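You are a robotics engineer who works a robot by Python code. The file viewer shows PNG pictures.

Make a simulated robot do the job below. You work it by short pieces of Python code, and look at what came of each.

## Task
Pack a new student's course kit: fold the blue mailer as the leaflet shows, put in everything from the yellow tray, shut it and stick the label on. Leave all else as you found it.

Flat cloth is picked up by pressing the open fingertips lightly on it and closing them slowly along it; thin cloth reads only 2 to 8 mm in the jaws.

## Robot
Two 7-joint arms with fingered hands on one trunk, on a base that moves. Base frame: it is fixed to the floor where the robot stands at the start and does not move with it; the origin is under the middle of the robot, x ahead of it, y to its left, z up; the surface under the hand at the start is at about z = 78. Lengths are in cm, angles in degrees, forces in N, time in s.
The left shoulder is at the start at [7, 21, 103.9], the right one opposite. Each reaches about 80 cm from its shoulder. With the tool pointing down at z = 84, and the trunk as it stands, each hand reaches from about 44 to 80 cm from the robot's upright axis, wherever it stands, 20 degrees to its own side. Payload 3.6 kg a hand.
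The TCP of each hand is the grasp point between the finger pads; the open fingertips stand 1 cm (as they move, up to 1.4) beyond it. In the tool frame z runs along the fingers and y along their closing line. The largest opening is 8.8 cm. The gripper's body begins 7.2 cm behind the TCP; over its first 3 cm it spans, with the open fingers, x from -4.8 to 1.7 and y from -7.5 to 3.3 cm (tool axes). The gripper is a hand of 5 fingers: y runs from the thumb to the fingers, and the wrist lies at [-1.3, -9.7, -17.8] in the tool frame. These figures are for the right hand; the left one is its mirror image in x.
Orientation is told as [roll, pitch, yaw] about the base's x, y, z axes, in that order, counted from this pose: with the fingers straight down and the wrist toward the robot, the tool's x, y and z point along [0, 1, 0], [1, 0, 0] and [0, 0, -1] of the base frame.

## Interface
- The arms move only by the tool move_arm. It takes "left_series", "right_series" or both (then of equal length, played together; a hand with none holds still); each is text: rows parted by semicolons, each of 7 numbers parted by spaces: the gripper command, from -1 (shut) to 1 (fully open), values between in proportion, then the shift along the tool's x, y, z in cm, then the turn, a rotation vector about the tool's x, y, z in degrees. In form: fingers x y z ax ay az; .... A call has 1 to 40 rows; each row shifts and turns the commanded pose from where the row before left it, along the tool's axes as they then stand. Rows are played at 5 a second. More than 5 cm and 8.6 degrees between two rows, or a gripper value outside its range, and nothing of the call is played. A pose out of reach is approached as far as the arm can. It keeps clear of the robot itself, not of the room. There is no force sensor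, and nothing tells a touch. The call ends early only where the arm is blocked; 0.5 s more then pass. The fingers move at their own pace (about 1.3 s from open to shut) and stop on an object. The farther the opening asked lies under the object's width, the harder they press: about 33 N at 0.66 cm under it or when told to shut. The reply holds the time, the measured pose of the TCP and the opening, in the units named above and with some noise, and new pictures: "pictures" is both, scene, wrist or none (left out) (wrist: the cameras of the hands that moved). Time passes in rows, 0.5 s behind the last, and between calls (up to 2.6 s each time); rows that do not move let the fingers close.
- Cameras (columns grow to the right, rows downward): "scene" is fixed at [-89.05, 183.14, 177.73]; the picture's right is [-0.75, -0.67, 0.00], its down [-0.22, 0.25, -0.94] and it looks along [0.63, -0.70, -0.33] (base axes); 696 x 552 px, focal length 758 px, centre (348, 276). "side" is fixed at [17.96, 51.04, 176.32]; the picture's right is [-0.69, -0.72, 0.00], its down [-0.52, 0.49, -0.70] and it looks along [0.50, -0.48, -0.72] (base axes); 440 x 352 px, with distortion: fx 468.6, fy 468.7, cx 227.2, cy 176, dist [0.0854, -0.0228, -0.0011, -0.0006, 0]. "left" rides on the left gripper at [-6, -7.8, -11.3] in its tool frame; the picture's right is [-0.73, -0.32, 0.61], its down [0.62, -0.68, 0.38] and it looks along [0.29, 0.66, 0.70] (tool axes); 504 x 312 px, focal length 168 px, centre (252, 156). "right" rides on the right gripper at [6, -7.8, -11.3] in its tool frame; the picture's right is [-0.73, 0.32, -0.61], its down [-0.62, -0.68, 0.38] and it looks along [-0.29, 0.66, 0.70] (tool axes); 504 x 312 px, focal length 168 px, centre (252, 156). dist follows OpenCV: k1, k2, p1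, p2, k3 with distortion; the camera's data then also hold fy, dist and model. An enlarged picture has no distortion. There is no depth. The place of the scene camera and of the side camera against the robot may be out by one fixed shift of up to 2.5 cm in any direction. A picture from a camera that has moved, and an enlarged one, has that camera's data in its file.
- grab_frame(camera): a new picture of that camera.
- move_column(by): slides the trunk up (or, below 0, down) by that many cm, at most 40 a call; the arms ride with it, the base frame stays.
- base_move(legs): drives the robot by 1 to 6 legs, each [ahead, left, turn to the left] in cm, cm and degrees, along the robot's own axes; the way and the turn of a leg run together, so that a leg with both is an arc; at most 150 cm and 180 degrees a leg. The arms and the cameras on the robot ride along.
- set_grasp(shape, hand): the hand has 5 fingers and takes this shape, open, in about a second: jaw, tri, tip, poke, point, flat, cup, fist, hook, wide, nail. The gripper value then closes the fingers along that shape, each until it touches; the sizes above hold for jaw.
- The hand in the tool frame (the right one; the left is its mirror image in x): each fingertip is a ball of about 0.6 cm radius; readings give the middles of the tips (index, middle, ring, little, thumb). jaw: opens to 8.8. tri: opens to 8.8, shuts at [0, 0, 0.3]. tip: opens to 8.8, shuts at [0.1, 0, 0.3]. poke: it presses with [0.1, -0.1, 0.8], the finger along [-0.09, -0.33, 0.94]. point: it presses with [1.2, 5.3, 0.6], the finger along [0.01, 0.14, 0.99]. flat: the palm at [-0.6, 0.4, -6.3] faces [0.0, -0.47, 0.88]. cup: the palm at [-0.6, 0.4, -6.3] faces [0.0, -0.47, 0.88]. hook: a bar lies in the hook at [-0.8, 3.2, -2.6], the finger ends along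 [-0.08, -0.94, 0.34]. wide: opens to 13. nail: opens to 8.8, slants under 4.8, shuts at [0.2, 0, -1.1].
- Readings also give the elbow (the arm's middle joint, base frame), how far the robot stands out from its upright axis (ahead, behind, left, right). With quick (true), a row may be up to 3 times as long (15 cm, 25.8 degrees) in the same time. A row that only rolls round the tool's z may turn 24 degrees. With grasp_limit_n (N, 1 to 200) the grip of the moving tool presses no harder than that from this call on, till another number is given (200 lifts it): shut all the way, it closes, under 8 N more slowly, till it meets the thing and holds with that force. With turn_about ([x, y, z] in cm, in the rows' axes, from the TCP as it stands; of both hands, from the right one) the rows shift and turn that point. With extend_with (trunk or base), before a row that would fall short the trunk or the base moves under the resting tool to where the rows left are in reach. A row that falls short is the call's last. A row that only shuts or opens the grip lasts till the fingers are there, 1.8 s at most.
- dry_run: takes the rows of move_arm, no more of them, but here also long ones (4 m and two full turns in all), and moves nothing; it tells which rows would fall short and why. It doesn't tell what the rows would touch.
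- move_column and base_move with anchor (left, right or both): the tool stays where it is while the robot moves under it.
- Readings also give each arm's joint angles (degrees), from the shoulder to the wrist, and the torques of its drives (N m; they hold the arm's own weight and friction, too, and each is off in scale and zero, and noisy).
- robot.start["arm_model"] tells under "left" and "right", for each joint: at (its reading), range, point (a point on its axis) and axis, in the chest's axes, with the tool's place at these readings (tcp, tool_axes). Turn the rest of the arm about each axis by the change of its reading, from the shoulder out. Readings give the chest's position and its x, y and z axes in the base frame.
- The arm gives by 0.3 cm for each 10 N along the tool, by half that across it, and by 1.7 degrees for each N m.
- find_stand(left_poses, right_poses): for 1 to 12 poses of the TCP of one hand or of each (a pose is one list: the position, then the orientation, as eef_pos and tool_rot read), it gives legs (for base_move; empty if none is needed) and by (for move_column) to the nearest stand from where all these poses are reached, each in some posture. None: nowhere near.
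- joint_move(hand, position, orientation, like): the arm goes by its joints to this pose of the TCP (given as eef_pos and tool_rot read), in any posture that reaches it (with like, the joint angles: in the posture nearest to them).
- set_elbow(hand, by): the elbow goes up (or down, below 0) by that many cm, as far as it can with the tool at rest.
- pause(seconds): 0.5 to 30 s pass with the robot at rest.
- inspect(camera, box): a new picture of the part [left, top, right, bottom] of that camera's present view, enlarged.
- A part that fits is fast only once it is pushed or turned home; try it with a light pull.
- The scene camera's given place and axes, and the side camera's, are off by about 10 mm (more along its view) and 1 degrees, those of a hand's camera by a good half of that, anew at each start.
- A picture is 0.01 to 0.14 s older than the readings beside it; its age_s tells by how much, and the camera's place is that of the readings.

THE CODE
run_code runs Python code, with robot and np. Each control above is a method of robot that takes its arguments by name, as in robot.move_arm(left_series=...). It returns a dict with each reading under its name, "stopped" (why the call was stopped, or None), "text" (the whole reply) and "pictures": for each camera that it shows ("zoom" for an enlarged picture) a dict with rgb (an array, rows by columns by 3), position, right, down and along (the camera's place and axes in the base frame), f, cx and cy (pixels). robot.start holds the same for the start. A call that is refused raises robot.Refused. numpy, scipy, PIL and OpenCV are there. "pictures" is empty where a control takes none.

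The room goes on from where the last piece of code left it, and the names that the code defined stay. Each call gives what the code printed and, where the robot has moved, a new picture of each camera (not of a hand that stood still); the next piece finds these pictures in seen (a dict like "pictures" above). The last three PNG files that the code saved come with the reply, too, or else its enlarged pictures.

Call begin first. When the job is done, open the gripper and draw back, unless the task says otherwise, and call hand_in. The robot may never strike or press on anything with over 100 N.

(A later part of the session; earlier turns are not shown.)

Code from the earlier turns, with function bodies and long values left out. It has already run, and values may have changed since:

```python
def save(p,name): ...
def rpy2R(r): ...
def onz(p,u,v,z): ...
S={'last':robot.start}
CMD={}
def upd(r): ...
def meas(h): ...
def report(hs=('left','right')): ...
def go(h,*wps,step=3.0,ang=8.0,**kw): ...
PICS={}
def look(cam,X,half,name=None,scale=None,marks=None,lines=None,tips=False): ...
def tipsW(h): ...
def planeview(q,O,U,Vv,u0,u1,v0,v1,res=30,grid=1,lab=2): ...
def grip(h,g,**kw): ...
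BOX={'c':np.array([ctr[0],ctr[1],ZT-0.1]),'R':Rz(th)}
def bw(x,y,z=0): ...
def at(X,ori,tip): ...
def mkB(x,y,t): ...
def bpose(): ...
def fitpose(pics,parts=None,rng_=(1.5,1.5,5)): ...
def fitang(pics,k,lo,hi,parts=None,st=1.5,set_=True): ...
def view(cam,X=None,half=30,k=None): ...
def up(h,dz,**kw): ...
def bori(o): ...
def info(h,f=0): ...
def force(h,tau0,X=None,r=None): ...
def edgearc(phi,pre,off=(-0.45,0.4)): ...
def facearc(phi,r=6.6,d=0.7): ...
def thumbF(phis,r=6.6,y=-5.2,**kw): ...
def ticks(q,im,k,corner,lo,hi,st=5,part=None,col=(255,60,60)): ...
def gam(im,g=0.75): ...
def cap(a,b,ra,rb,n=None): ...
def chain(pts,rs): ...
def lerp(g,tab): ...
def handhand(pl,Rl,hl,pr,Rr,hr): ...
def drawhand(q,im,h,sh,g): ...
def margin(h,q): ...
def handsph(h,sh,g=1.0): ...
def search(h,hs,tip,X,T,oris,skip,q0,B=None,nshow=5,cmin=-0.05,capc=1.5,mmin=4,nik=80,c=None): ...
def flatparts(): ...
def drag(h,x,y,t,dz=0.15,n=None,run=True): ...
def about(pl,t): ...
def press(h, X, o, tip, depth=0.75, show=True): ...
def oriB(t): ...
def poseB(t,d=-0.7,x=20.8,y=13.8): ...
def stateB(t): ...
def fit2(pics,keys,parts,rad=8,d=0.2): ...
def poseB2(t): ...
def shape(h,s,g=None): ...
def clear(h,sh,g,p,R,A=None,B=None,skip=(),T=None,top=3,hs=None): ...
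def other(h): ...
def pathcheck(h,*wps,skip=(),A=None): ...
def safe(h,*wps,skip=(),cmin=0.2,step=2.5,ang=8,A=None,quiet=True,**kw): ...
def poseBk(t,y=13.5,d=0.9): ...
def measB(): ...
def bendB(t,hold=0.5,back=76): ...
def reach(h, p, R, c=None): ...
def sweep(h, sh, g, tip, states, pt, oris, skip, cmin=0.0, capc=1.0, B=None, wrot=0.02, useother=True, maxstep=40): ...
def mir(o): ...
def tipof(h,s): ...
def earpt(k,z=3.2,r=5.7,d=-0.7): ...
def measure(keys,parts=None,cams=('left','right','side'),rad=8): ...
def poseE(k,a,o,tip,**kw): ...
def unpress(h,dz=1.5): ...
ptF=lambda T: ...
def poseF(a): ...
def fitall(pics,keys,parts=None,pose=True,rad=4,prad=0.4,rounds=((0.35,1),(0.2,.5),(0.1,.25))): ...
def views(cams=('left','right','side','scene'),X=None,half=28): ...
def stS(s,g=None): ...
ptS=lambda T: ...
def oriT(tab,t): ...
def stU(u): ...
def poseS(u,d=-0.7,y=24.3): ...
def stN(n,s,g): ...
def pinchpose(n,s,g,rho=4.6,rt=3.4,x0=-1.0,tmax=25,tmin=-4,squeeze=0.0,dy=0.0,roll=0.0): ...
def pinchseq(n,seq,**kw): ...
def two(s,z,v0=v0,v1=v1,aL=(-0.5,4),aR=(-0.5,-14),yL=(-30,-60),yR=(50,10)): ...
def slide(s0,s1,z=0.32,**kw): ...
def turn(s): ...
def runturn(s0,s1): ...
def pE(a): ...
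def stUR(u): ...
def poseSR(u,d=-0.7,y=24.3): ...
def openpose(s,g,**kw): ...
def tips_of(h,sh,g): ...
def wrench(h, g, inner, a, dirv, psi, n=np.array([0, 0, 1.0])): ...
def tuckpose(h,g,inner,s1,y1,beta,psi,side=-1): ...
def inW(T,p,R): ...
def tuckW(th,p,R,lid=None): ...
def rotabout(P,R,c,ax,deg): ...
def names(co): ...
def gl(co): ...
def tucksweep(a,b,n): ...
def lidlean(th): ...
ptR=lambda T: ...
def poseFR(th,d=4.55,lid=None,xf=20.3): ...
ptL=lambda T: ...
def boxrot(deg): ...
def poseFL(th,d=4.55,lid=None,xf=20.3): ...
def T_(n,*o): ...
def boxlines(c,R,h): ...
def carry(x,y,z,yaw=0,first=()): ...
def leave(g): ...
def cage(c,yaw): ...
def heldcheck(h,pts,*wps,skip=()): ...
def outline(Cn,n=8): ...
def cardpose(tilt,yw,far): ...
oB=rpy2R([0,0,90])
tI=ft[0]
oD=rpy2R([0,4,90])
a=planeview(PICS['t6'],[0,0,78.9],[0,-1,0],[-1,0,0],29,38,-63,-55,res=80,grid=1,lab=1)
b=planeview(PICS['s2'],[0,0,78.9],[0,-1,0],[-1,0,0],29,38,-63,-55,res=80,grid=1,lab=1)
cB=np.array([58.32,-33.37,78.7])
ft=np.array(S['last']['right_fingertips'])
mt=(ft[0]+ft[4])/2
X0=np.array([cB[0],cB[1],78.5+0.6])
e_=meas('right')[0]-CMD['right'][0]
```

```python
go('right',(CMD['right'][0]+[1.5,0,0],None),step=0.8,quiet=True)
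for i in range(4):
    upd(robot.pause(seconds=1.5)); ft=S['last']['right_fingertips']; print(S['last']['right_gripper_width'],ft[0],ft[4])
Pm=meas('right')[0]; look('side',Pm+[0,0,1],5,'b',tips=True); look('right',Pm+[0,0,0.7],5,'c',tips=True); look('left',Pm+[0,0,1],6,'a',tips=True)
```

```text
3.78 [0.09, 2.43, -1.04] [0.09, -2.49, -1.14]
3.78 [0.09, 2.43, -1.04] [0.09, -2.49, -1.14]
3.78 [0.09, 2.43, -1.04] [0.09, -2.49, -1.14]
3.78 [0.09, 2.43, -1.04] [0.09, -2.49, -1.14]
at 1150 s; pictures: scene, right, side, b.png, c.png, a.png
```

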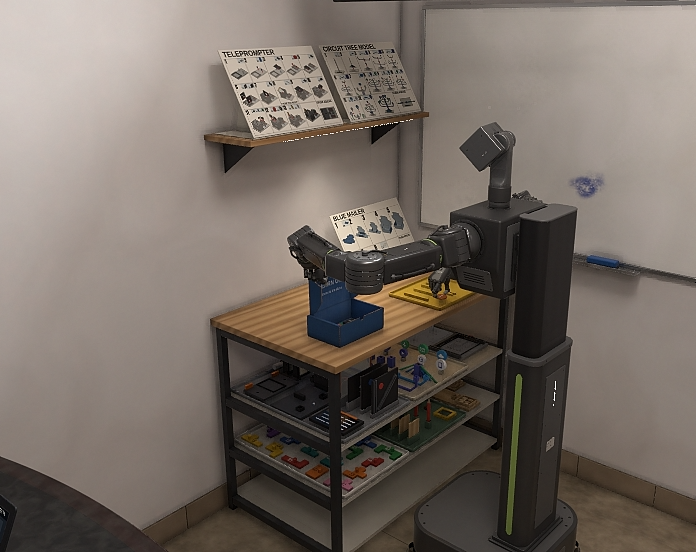

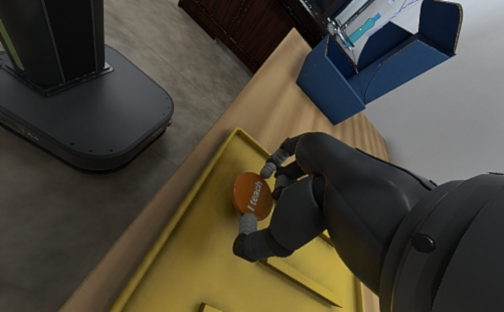

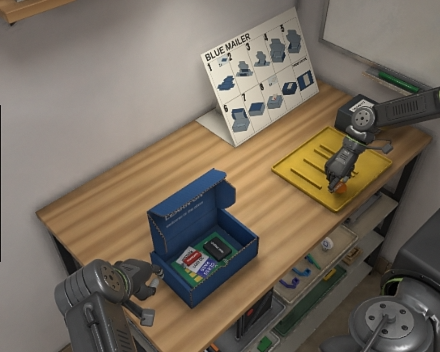

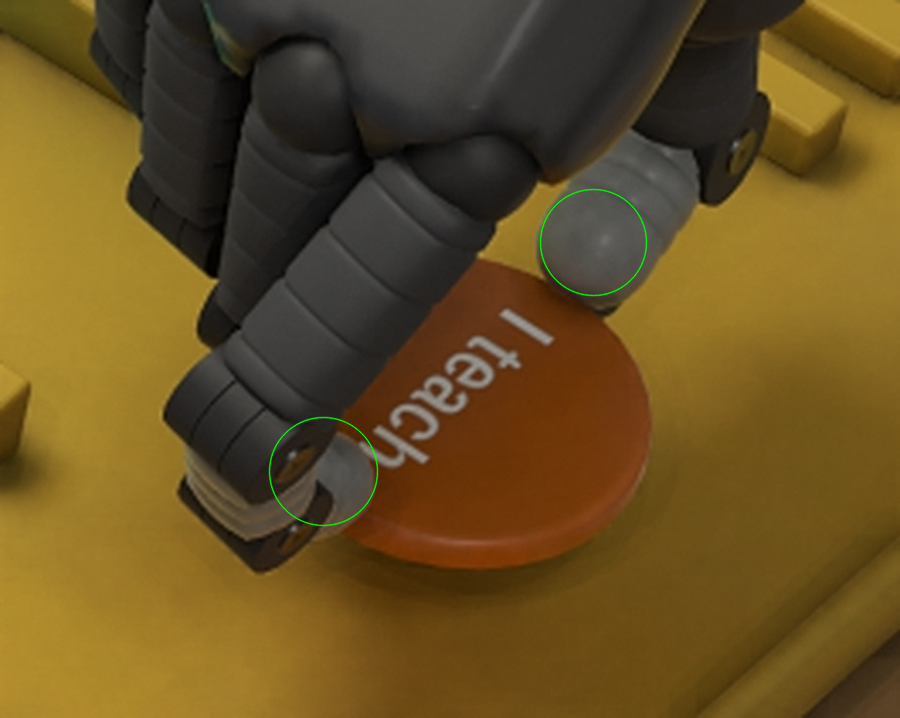

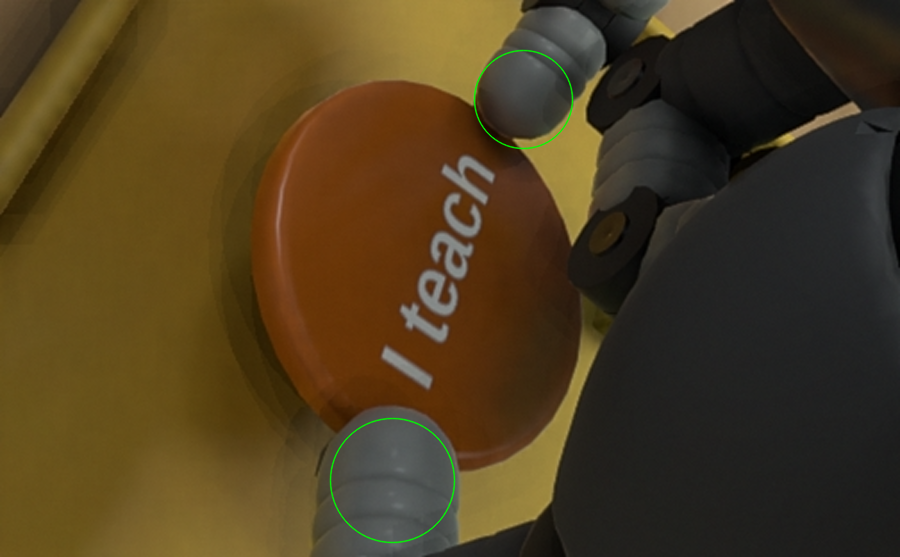

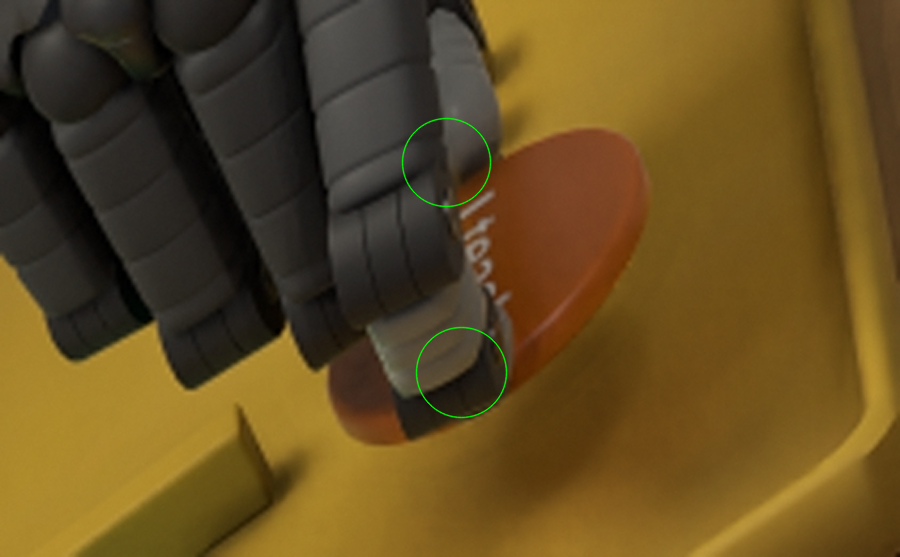

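```python
BOX.update(mkB(68.1,9.1,-0.1))
go('right',(CMD['right'][0]+[1,0,1.8],None),step=0.8,quiet=True)
carry(-1.2,2.7,1.55,first=[(np.array([63,-25,82.5]),rpy2R([0,0,55])),(np.array([62,-17,84.]),rpy2R([0,0,20]))])
look('side',bw(0,1,3),12,'a',tips=True)
leave(0.15)
look('side',bw(0,0,2),13,'b',tips=True)
```

```text
path right (1.2, 't0', 'tray', '1/89') other hand (7.5, 'cam', 't0')
dry right 22 ok
right pos [66.96 11.76 79.86] rpy [-0.1  0.6 -0.1] w 0.01 err [ 0.12 -0.02  0.01] aerr 0.6 q [63, -9, -96, 63, 29, -71, 86]
[[-1.    3.2   2.54]
 [-1.33  2.01  6.39]
 [-1.63  0.57  6.96]
 [-1.58 -0.45  7.43]
 [-1.79  2.84  2.8 ]]
path right (0.59, 'f4', 'F', '5/27') other hand (7.5, 'cam', 't0')
at 1165 s; pictures: scene, right, side, a.png, b.png
```

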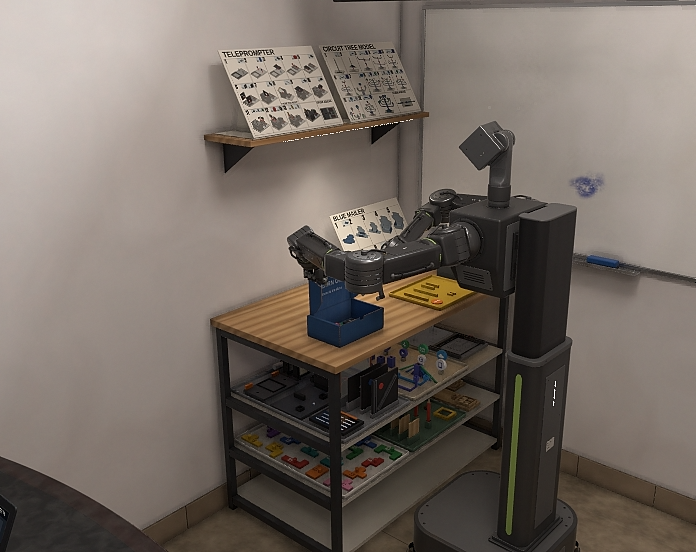

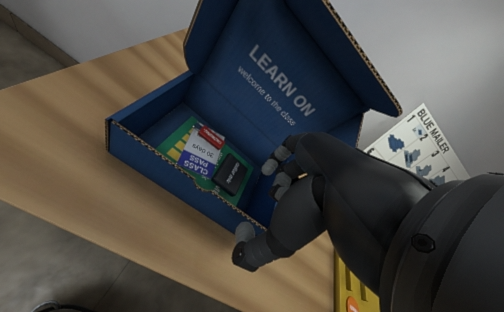

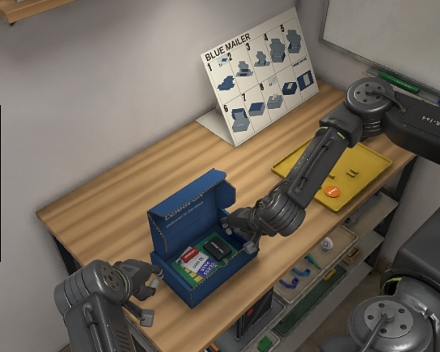

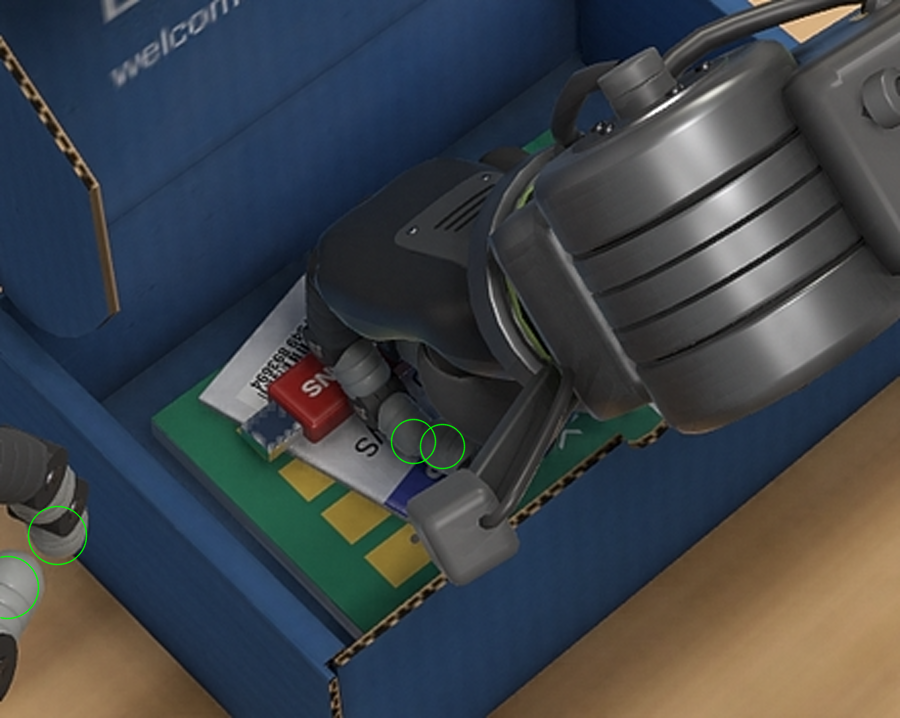

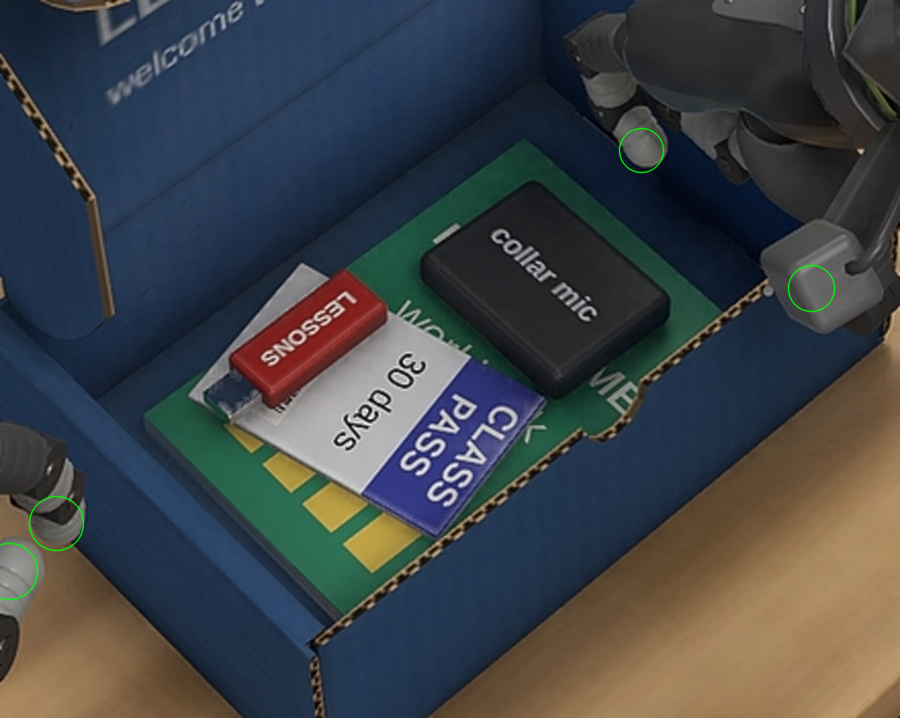

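```python
safe('right',(np.array([60,-16,90.]),rpy2R([0,0,30])),(np.array([64,-37,86.]),oB)); upd(robot.pause(seconds=0.6))
cB=np.array([61.5,-32.5,78.9]); look('side',cB,7,'s2',tips=True); look('right',cB,7,'t6',tips=True)
a=planeview(PICS['t6'],[0,0,78.9],[0,-1,0],[-1,0,0],27,39,-67,-56,res=60,grid=1,lab=1)
b=planeview(PICS['s2'],[0,0,78.9],[0,-1,0],[-1,0,0],27,39,-67,-56,res=60,grid=1,lab=1)
save(np.hstack([a,b]),'a.png')
```

```text
path right (3.57, 'f0', 'fR', '13/64') other hand (15.9, 'cam', 't0')
dry right 13 ok
at 1171 s; pictures: scene, right, side, s2.png, t6.png, a.png
```

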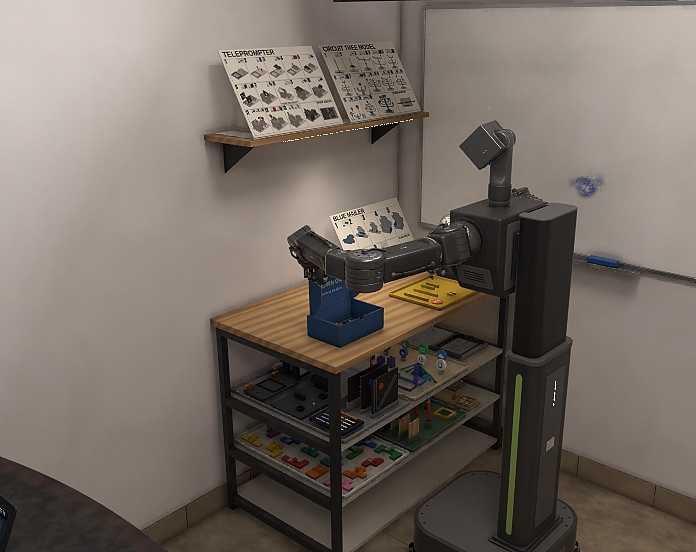

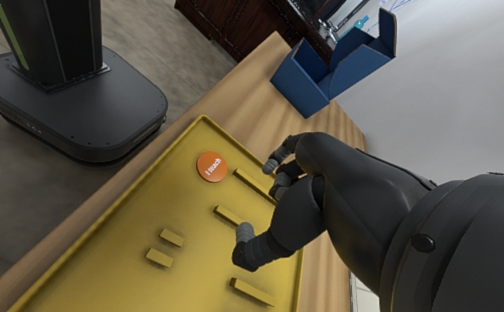

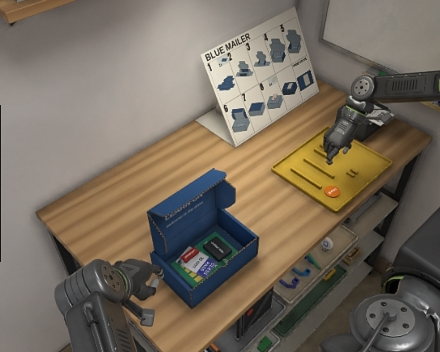

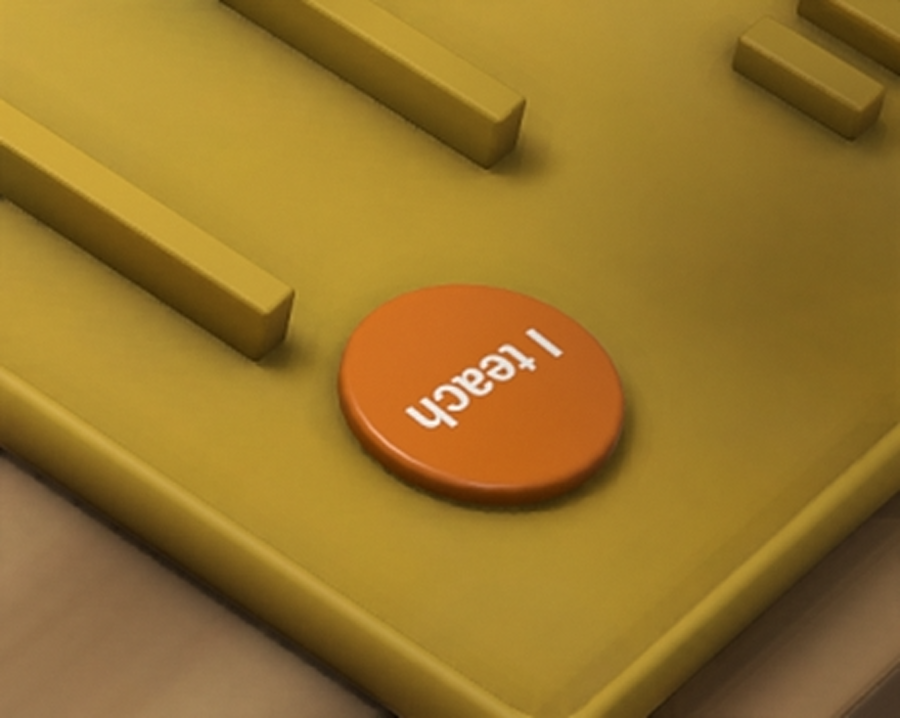

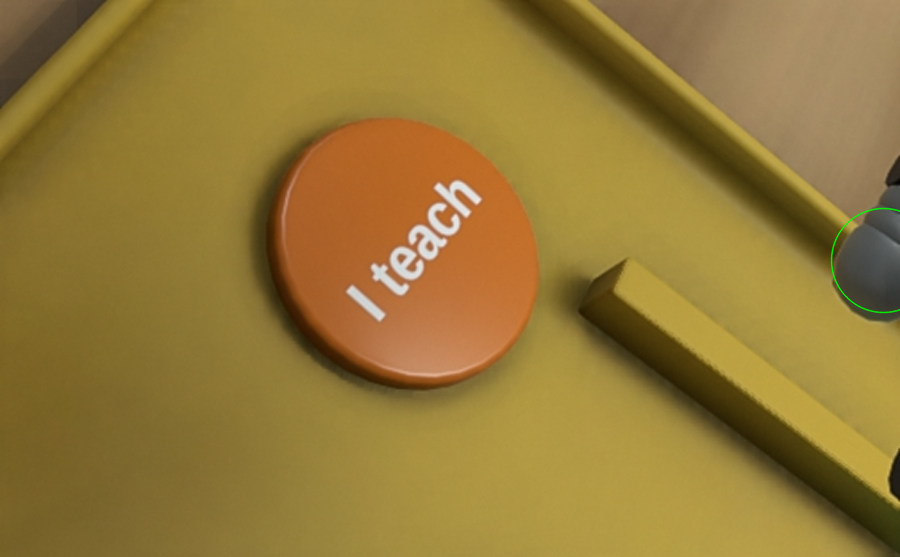

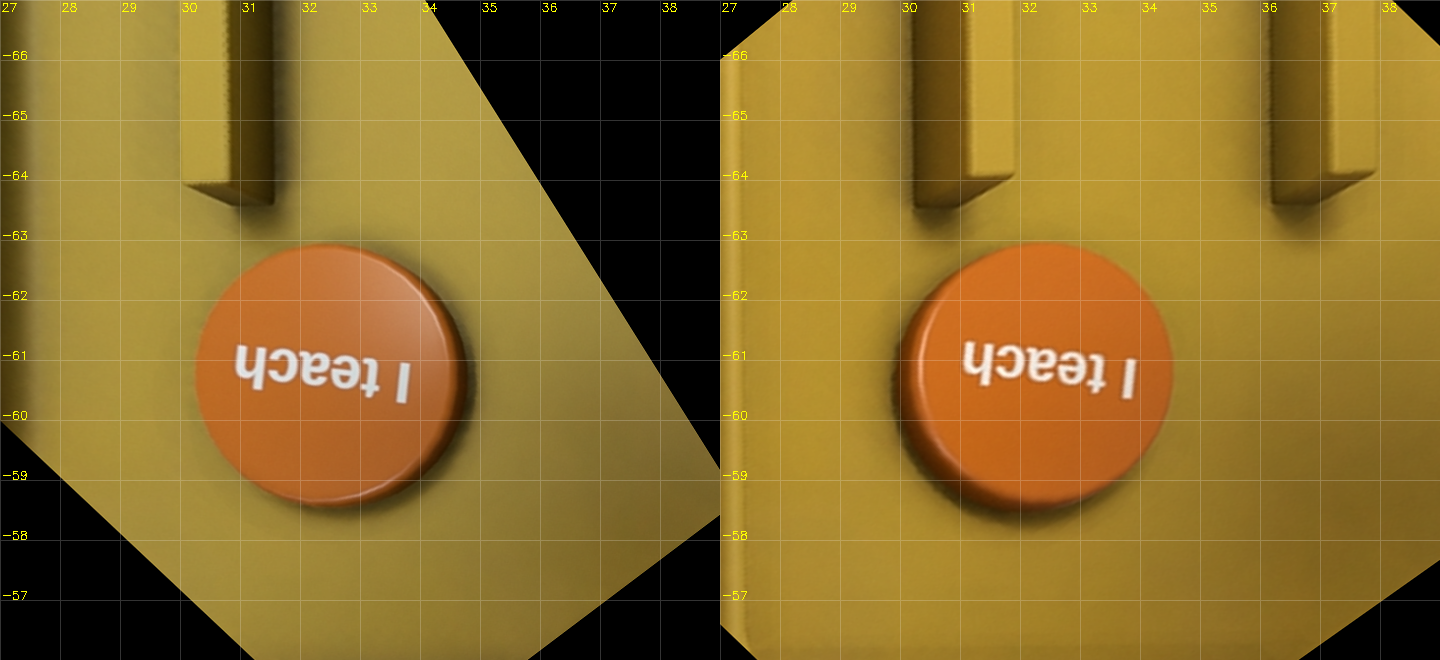

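```python
print(T_('rib a',('s1',232,668),('t3',228,318),('t4',235,50))[0], [onz(PICS['t3'],*uv,79.4).round(2) for uv in [(352,170),(381,193),(240,331),(208,303),(432,237),(462,259),(333,399),(298,372)]])
cB=np.array([60.78,-32.42,78.7]); grip('right',0.13,grasp_limit_n=200); upd(robot.pause(seconds=0.6)); ft=np.array(S['last']['right_fingertips']); print(S['last']['right_gripper_width'],ft.tolist())
mt=(ft[0]+ft[4])/2; X0=np.array([cB[0],cB[1],78.5+0.6])
go('right',at(X0+[0,0,2],oB,mt),quiet=True); upd(robot.pause(seconds=0.5)); e_=meas('right')[0]-CMD['right'][0]; print(e_.round(2))
go('right',at(X0-e_+[0,0,0.4],oB,mt),step=0.6,quiet=True); print(tipsW('right').round(2)[[0,4]]); e_=meas('right')[0]-CMD['right'][0]
go('right',at(X0-e_-[0,0,0.48],oB,mt),step=0.3,quiet=True); print(tipsW('right').round(2)[[0,4]]); report(('right',))
go('right',(None,None,-1,1),quiet=True,grasp_limit_n=5); upd(robot.pause(seconds=0.5)); report(('right',)); print(tipsW('right').round(2)[[0,4]])
go('right',(CMD['right'][0]+[0,0,2.2],None),step=0.5,quiet=True); report(('right',)); print(S['last']['right_fingertips'])
look('side',cB+[0,0,2.0],5,'b',tips=True); look('right',cB+[0,0,1.7],5,'c',tips=True); look('left',cB+[0,0,2],6,'a',tips=True)
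```

```text
rib a (array([ 60.02, -41.56,  79.35]), np.float64(0.09489186596917422))
[ 60.02 -41.56  79.35] [array([ 62.24, -41.14,  79.4 ]), array([ 62.25, -41.76,  79.4 ]), array([ 59.91, -41.78,  79.4 ]), array([ 59.93, -41.12,  79.4 ]), array([ 62.24, -42.91,  79.4 ]), array([ 62.27, -43.55,  79.4 ]), array([ 59.96, -43.58,  79.4 ]), array([ 59.95, -42.88,  79.4 ])]
5.01 [[-0.01, 3.13, -0.85], [-0.71, -0.34, -3.96], [-2.06, -0.5, -4.69], [-2.97, -0.68, -5.21], [0.05, -3.15, -1.05]]
[ 0.1  -0.02  0.01]
[[ 60.74 -29.09  79.33]
 [ 60.67 -35.37  79.55]]
[[ 60.83 -29.2   79.12]
 [ 60.81 -35.43  79.11]]
right pos [ 60.82 -32.34  78.12] rpy [ 0.3  0.1 89.8] w 4.93 err [0.04 0.24 0.4 ] aerr 0.4 q [73, 57, -110, 77, 135, -50, -98]
right pos [ 60.85 -32.55  78.03] rpy [ 0.3  0.1 89.8] w 3.95 err [0.07 0.03 0.31] aerr 0.4 q [73, 57, -110, 77, 135, -50, -98]
[[ 60.74 -30.06  79.13]
 [ 60.9  -35.16  79.23]]
right pos [ 60.78 -32.41  79.85] rpy [ 0.4  0.1 89.9] w 3.85 err [-0.    0.17 -0.07] aerr 0.4 q [77, 59, -112, 80, 135, -51, -96]
[[0.05, 2.4, -1.12], [-0.77, -0.22, -4.86], [-2.16, -0.38, -5.4], [-3.08, -0.48, -5.85], [0.11, -2.64, -1.16]]
at 1179 s; pictures: scene, right, side, b.png, c.png, a.png
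```

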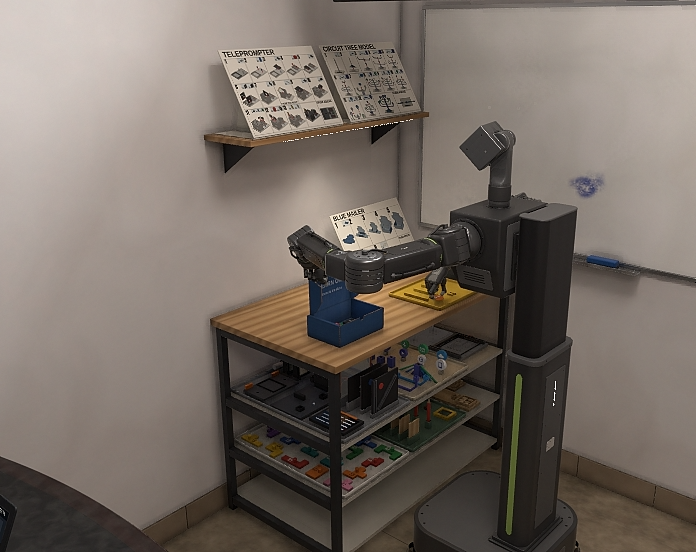

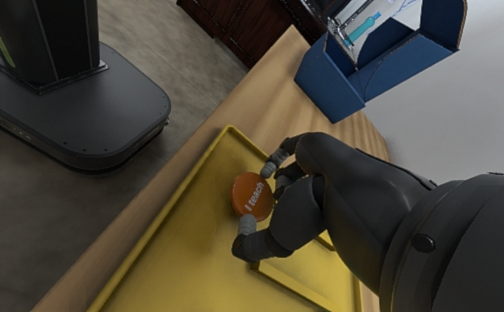

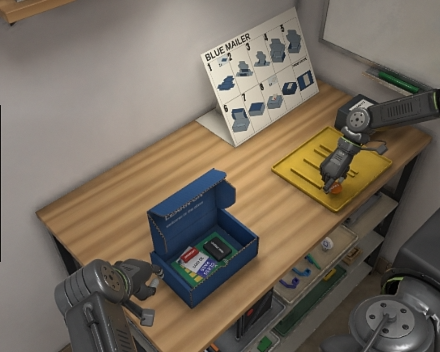

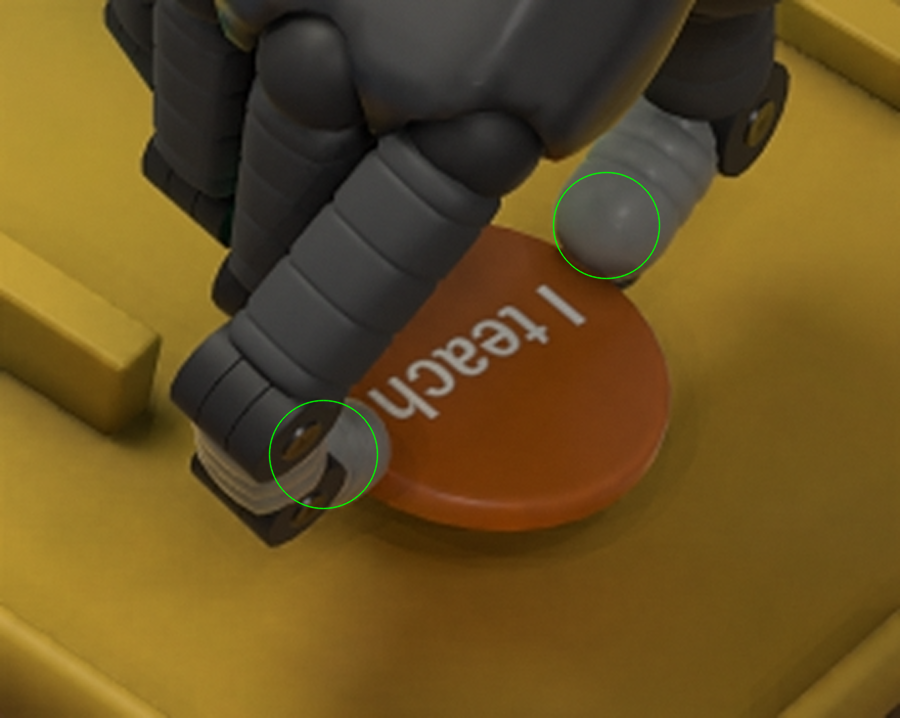

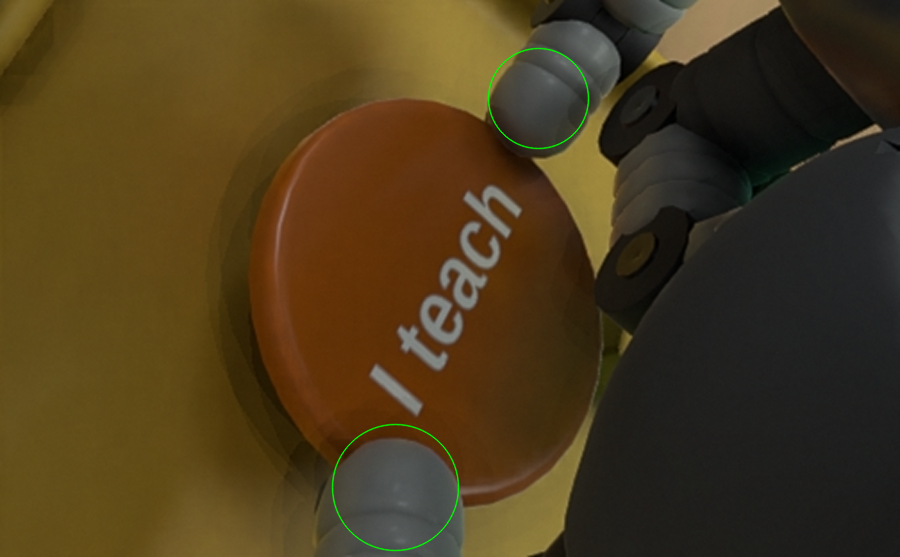

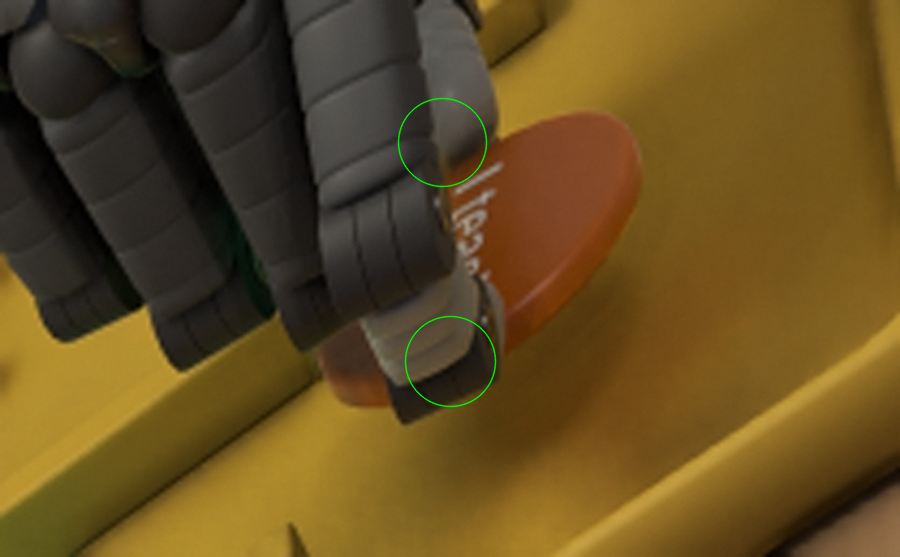

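```python
P=CMD['right'][0].copy(); Pt=np.array([61.08,-42.3,P[2]])
ts=(1-np.cos(np.linspace(0,np.pi,23)[1:]))/2
go('right',*[(P+(Pt-P)*t,None) for t in ts],quiet=True); report(('right',))
if S['last']['right_gripper_width']>3:
    e_=meas('right')[0]-CMD['right'][0]
    go('right',(np.array([61.08,-42.25,79.15])-e_,None),step=0.25,quiet=True); report(('right',))
    cB=np.array([61.1,-42.35,79.7]); look('side',cB,5,'a',tips=True)
    go('right',(None,None,0.15,3),quiet=True); upd(robot.pause(seconds=0.6))
    go('right',(CMD['right'][0]+[0,0,4],None),step=1,quiet=True)
    go('right',(np.array([63,-45,86.]),rpy2R([0,0,0])),quiet=True)
    shape('right','tri',1); grip('right',0.3,grasp_limit_n=200); upd(robot.pause(seconds=0.6))
look('side',cB,5,'s2',tips=True); look('right',cB,6,'t6',tips=True); print(S['last']['right_fingertips'])
```

```text
right pos [ 61.12 -42.22  79.97] rpy [ 0.4  0.1 89.7] w 3.85 err [0.04 0.08 0.05] aerr 0.5 q [72, 60, -107, 62, 140, -64, -111]
right pos [ 61.08 -42.4   78.98] rpy [ 0.4  0.1 89.9] w 3.85 err [ 0.04 -0.07 -0.12] aerr 0.4 q [71, 60, -107, 61, 140, -64, -112]
[[0.66, 3.41, 0.36], [-0.65, 3.5, 0.26], [-2.08, -0.65, -4.74], [-3.01, -0.69, -5.2], [0.03, -3.39, 0.18]]
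at 1194 s; pictures: scene, right, side, a.png, s2.png, t6.png
```

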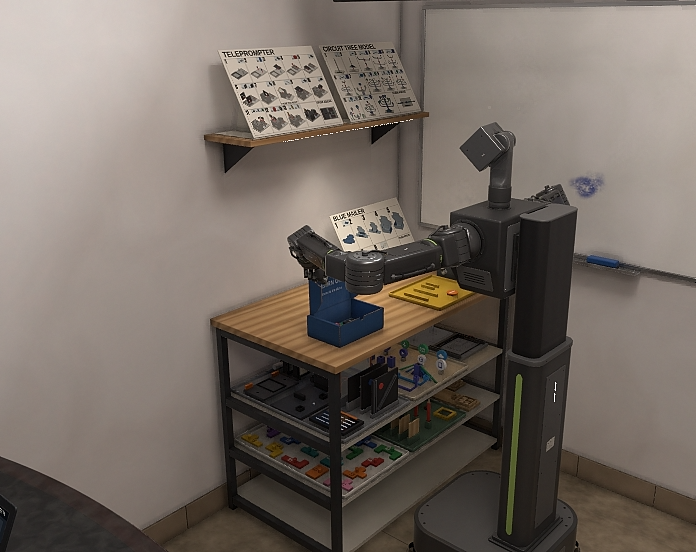

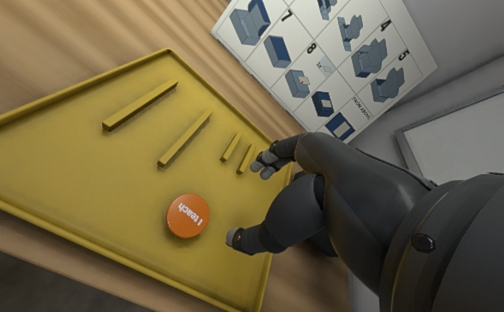

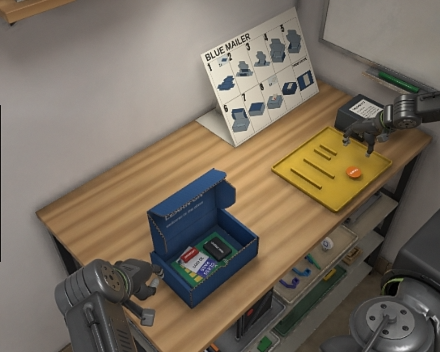

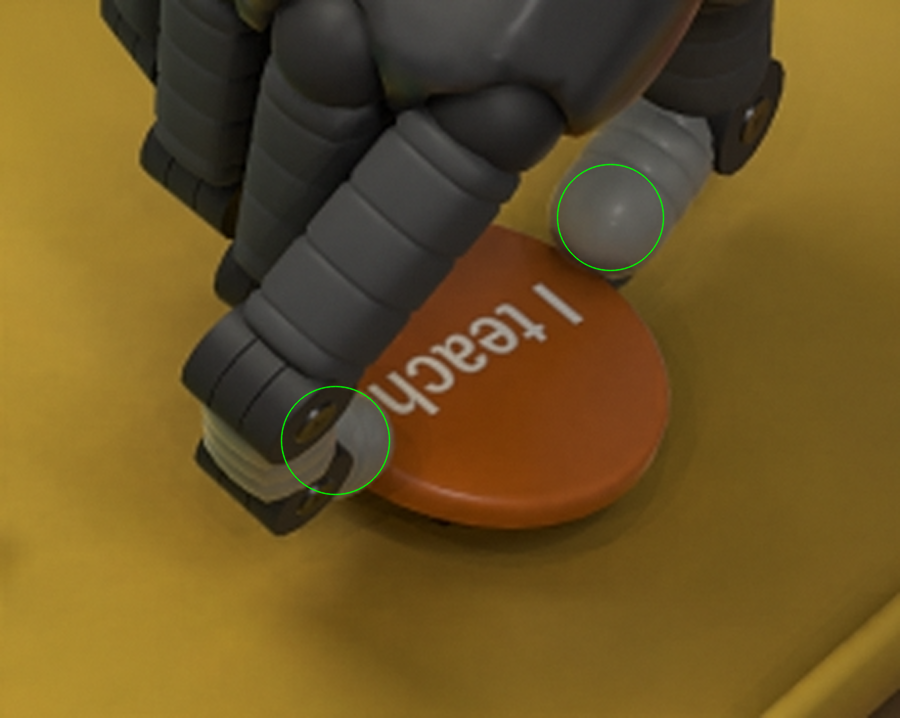

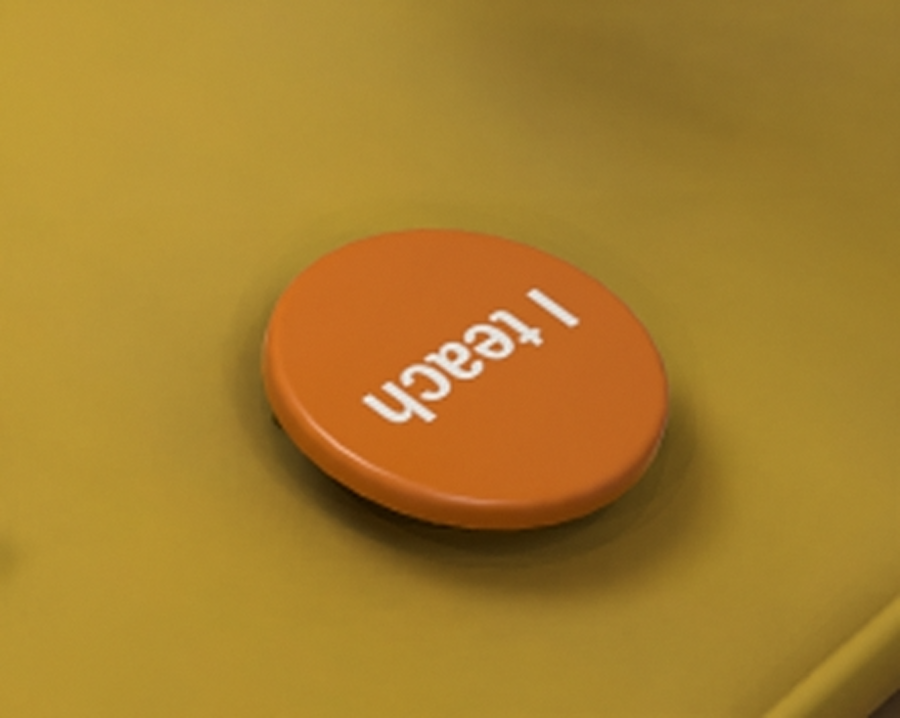

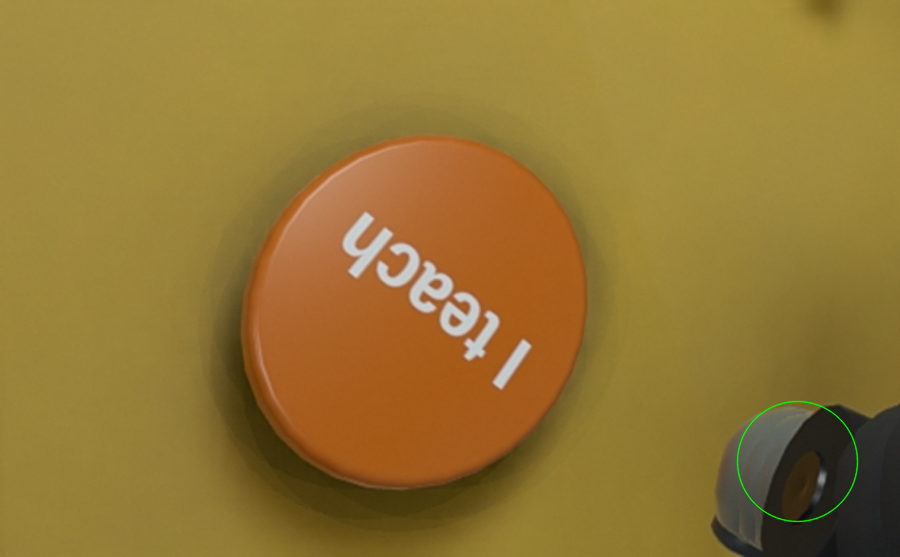

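```python
def circ(q,z,pts):
    P=np.array([onz(q,*uv,z) for uv in pts])[:,:2]; s=np.linalg.lstsq(np.c_[2*P,np.ones(len(P))],(P**2).sum(1),rcond=None)[0]; return s[:2],np.sqrt(s[2]+s[0]**2+s[1]**2)
print(T_('I',('s2',553,308),('t6',512,364)))
c_,r_=circ(PICS['t6'],79.65,[(430,136),(540,185),(586,300),(530,430),(400,488),(280,435),(243,325),(310,182)]); print(c_,r_)
oU=rpy2R([2,-1,0]); Pt=np.array([c_[0],c_[1],79.68])
go('right',(Pt+[0,0,2.2],oU),quiet=True); upd(robot.pause(seconds=0.5)); e_=meas('right')[0]-CMD['right'][0]
go('right',(Pt-e_*[1,1,0.5],oU),step=0.5,quiet=True); report(('right',)); print(tipsW('right').round(2)[[0,1,4]])
go('right',(None,None,-0.25,6),quiet=True,grasp_limit_n=6); upd(robot.pause(seconds=0.8)); report(('right',)); print(tipsW('right').round(2)[[0,1,4]])
look('side',Pt,5,'a',tips=True)
go('right',(CMD['right'][0]+[0,0,1.5],None),step=0.5,quiet=True); upd(robot.pause(seconds=2)); report(('right',)); print(S['last']['right_fingertips'])
look('right',Pt+[0,0,1.3],5,'b',tips=True); look('left',Pt+[0,0,1.3],6,'c',tips=True)
```

```text
I (array([ 60.61, -43.6 ,  79.93]), np.float64(0.06470516228613016))
(array([ 60.61, -43.6 ,  79.93]), np.float64(0.06470516228613016))
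[ 60.7  -42.27] 2.202816439157178
right pos [ 60.65 -42.16  79.65] rpy [ 2.1 -0.8 -0.1] w 5.72 err [-0.05  0.02  0.  ] aerr 0.2 q [80, 78, -120, 104, 30, -24, 70]
[[ 64.07 -41.49  79.36]
 [ 64.15 -42.81  79.42]
 [ 57.26 -42.12  79.42]]
right pos [ 60.64 -42.15  79.63] rpy [ 2.1 -0.8 -0.2] w 3.35 err [-0.06  0.03 -0.02] aerr 0.3 q [80, 78, -120, 104, 30, -24, 70]
[[ 62.85 -41.4   79.4 ]
 [ 63.04 -42.91  79.34]
 [ 58.3  -42.11  79.33]]
right pos [ 60.71 -42.18  81.11] rpy [ 2.1 -0.8 -0.2] w 3.35 err [ 0.01  0.   -0.04] aerr 0.3 q [82, 79, -120, 105, 35, -26, 65]
[[0.75, 2.2, 0.29], [-0.76, 2.4, 0.3], [-2.16, -0.6, -4.59], [-2.95, -0.64, -5.24], [0.02, -2.34, 0.27]]
at 1204 s; pictures: scene, right, side, a.png, b.png, c.png
```

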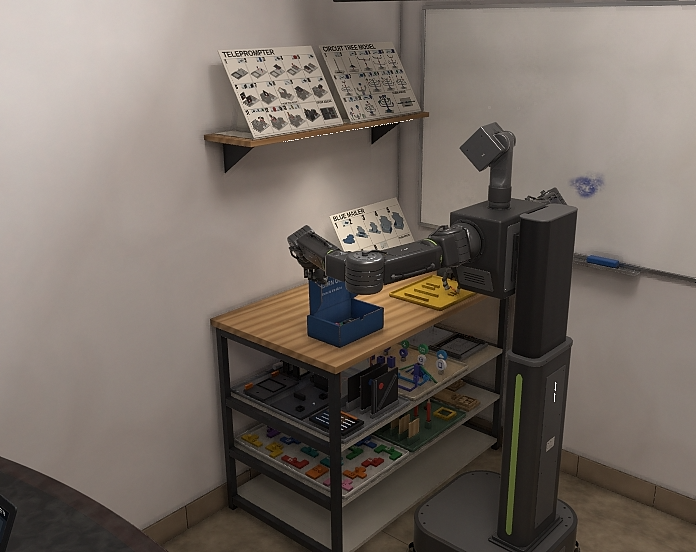

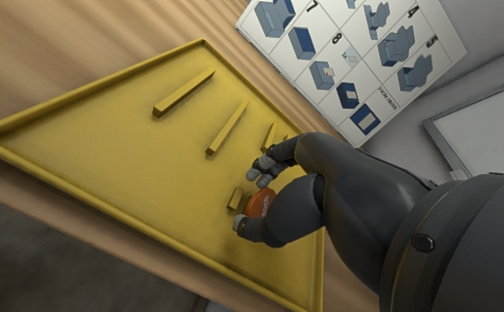

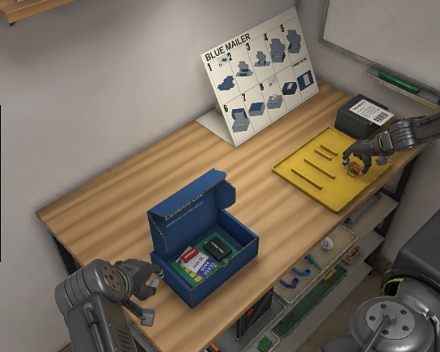

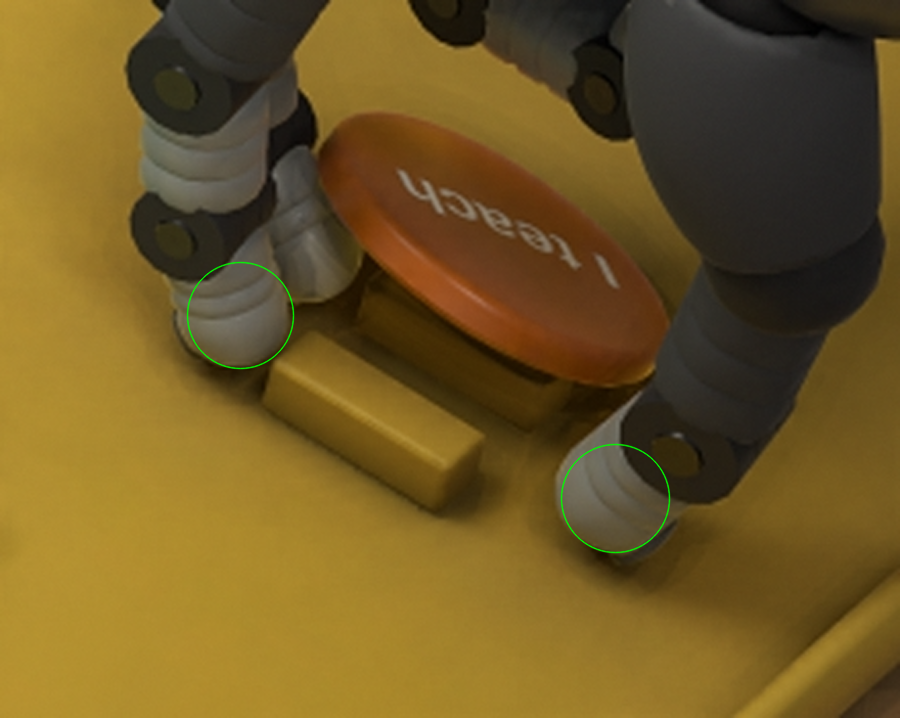

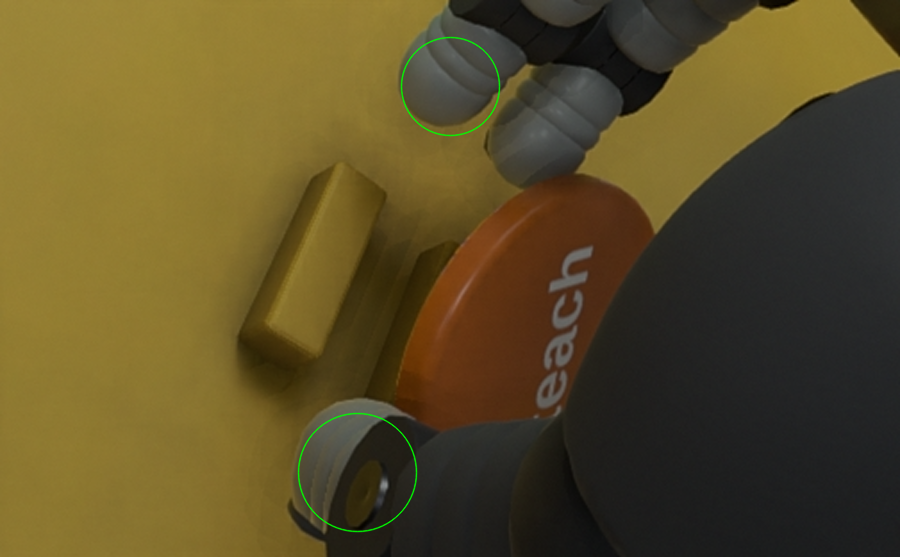

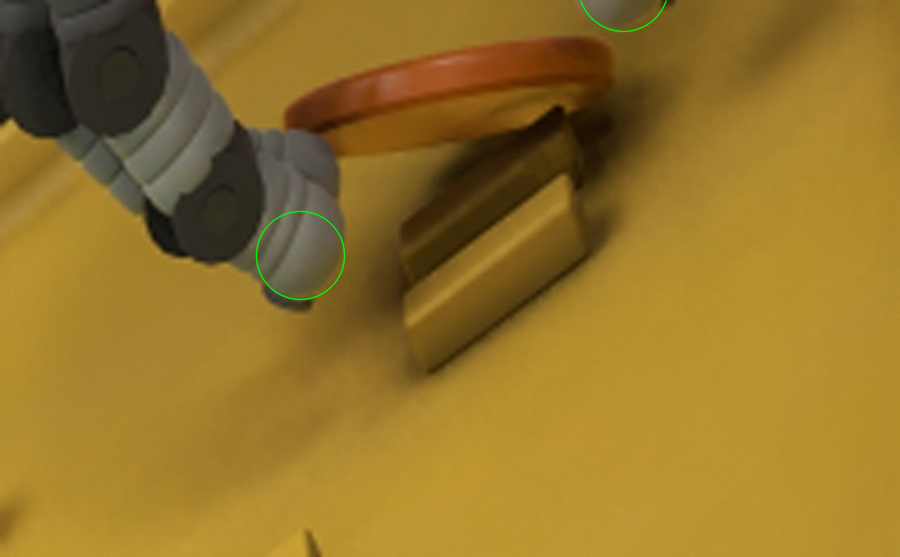

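```python
go('right',(CMD['right'][0]+[0,0,-0.8],None),step=0.3,quiet=True)
go('right',(None,None,0.6,10),quiet=True,grasp_limit_n=200)
go('right',(CMD['right'][0]+[0,0.5,3],None),(np.array([63,-47,86.]),rpy2R([0,0,0])),step=1.5,quiet=True); upd(robot.pause(seconds=0.6))
cB=np.array([60.5,-44.3,79.3]); look('side',cB,6,'s2',tips=True); look('right',cB,6,'t6',tips=True); look('left',cB,6,'c',tips=True)
```

```text
at 1211 s; pictures: scene, right, side, s2.png, t6.png, c.png
```

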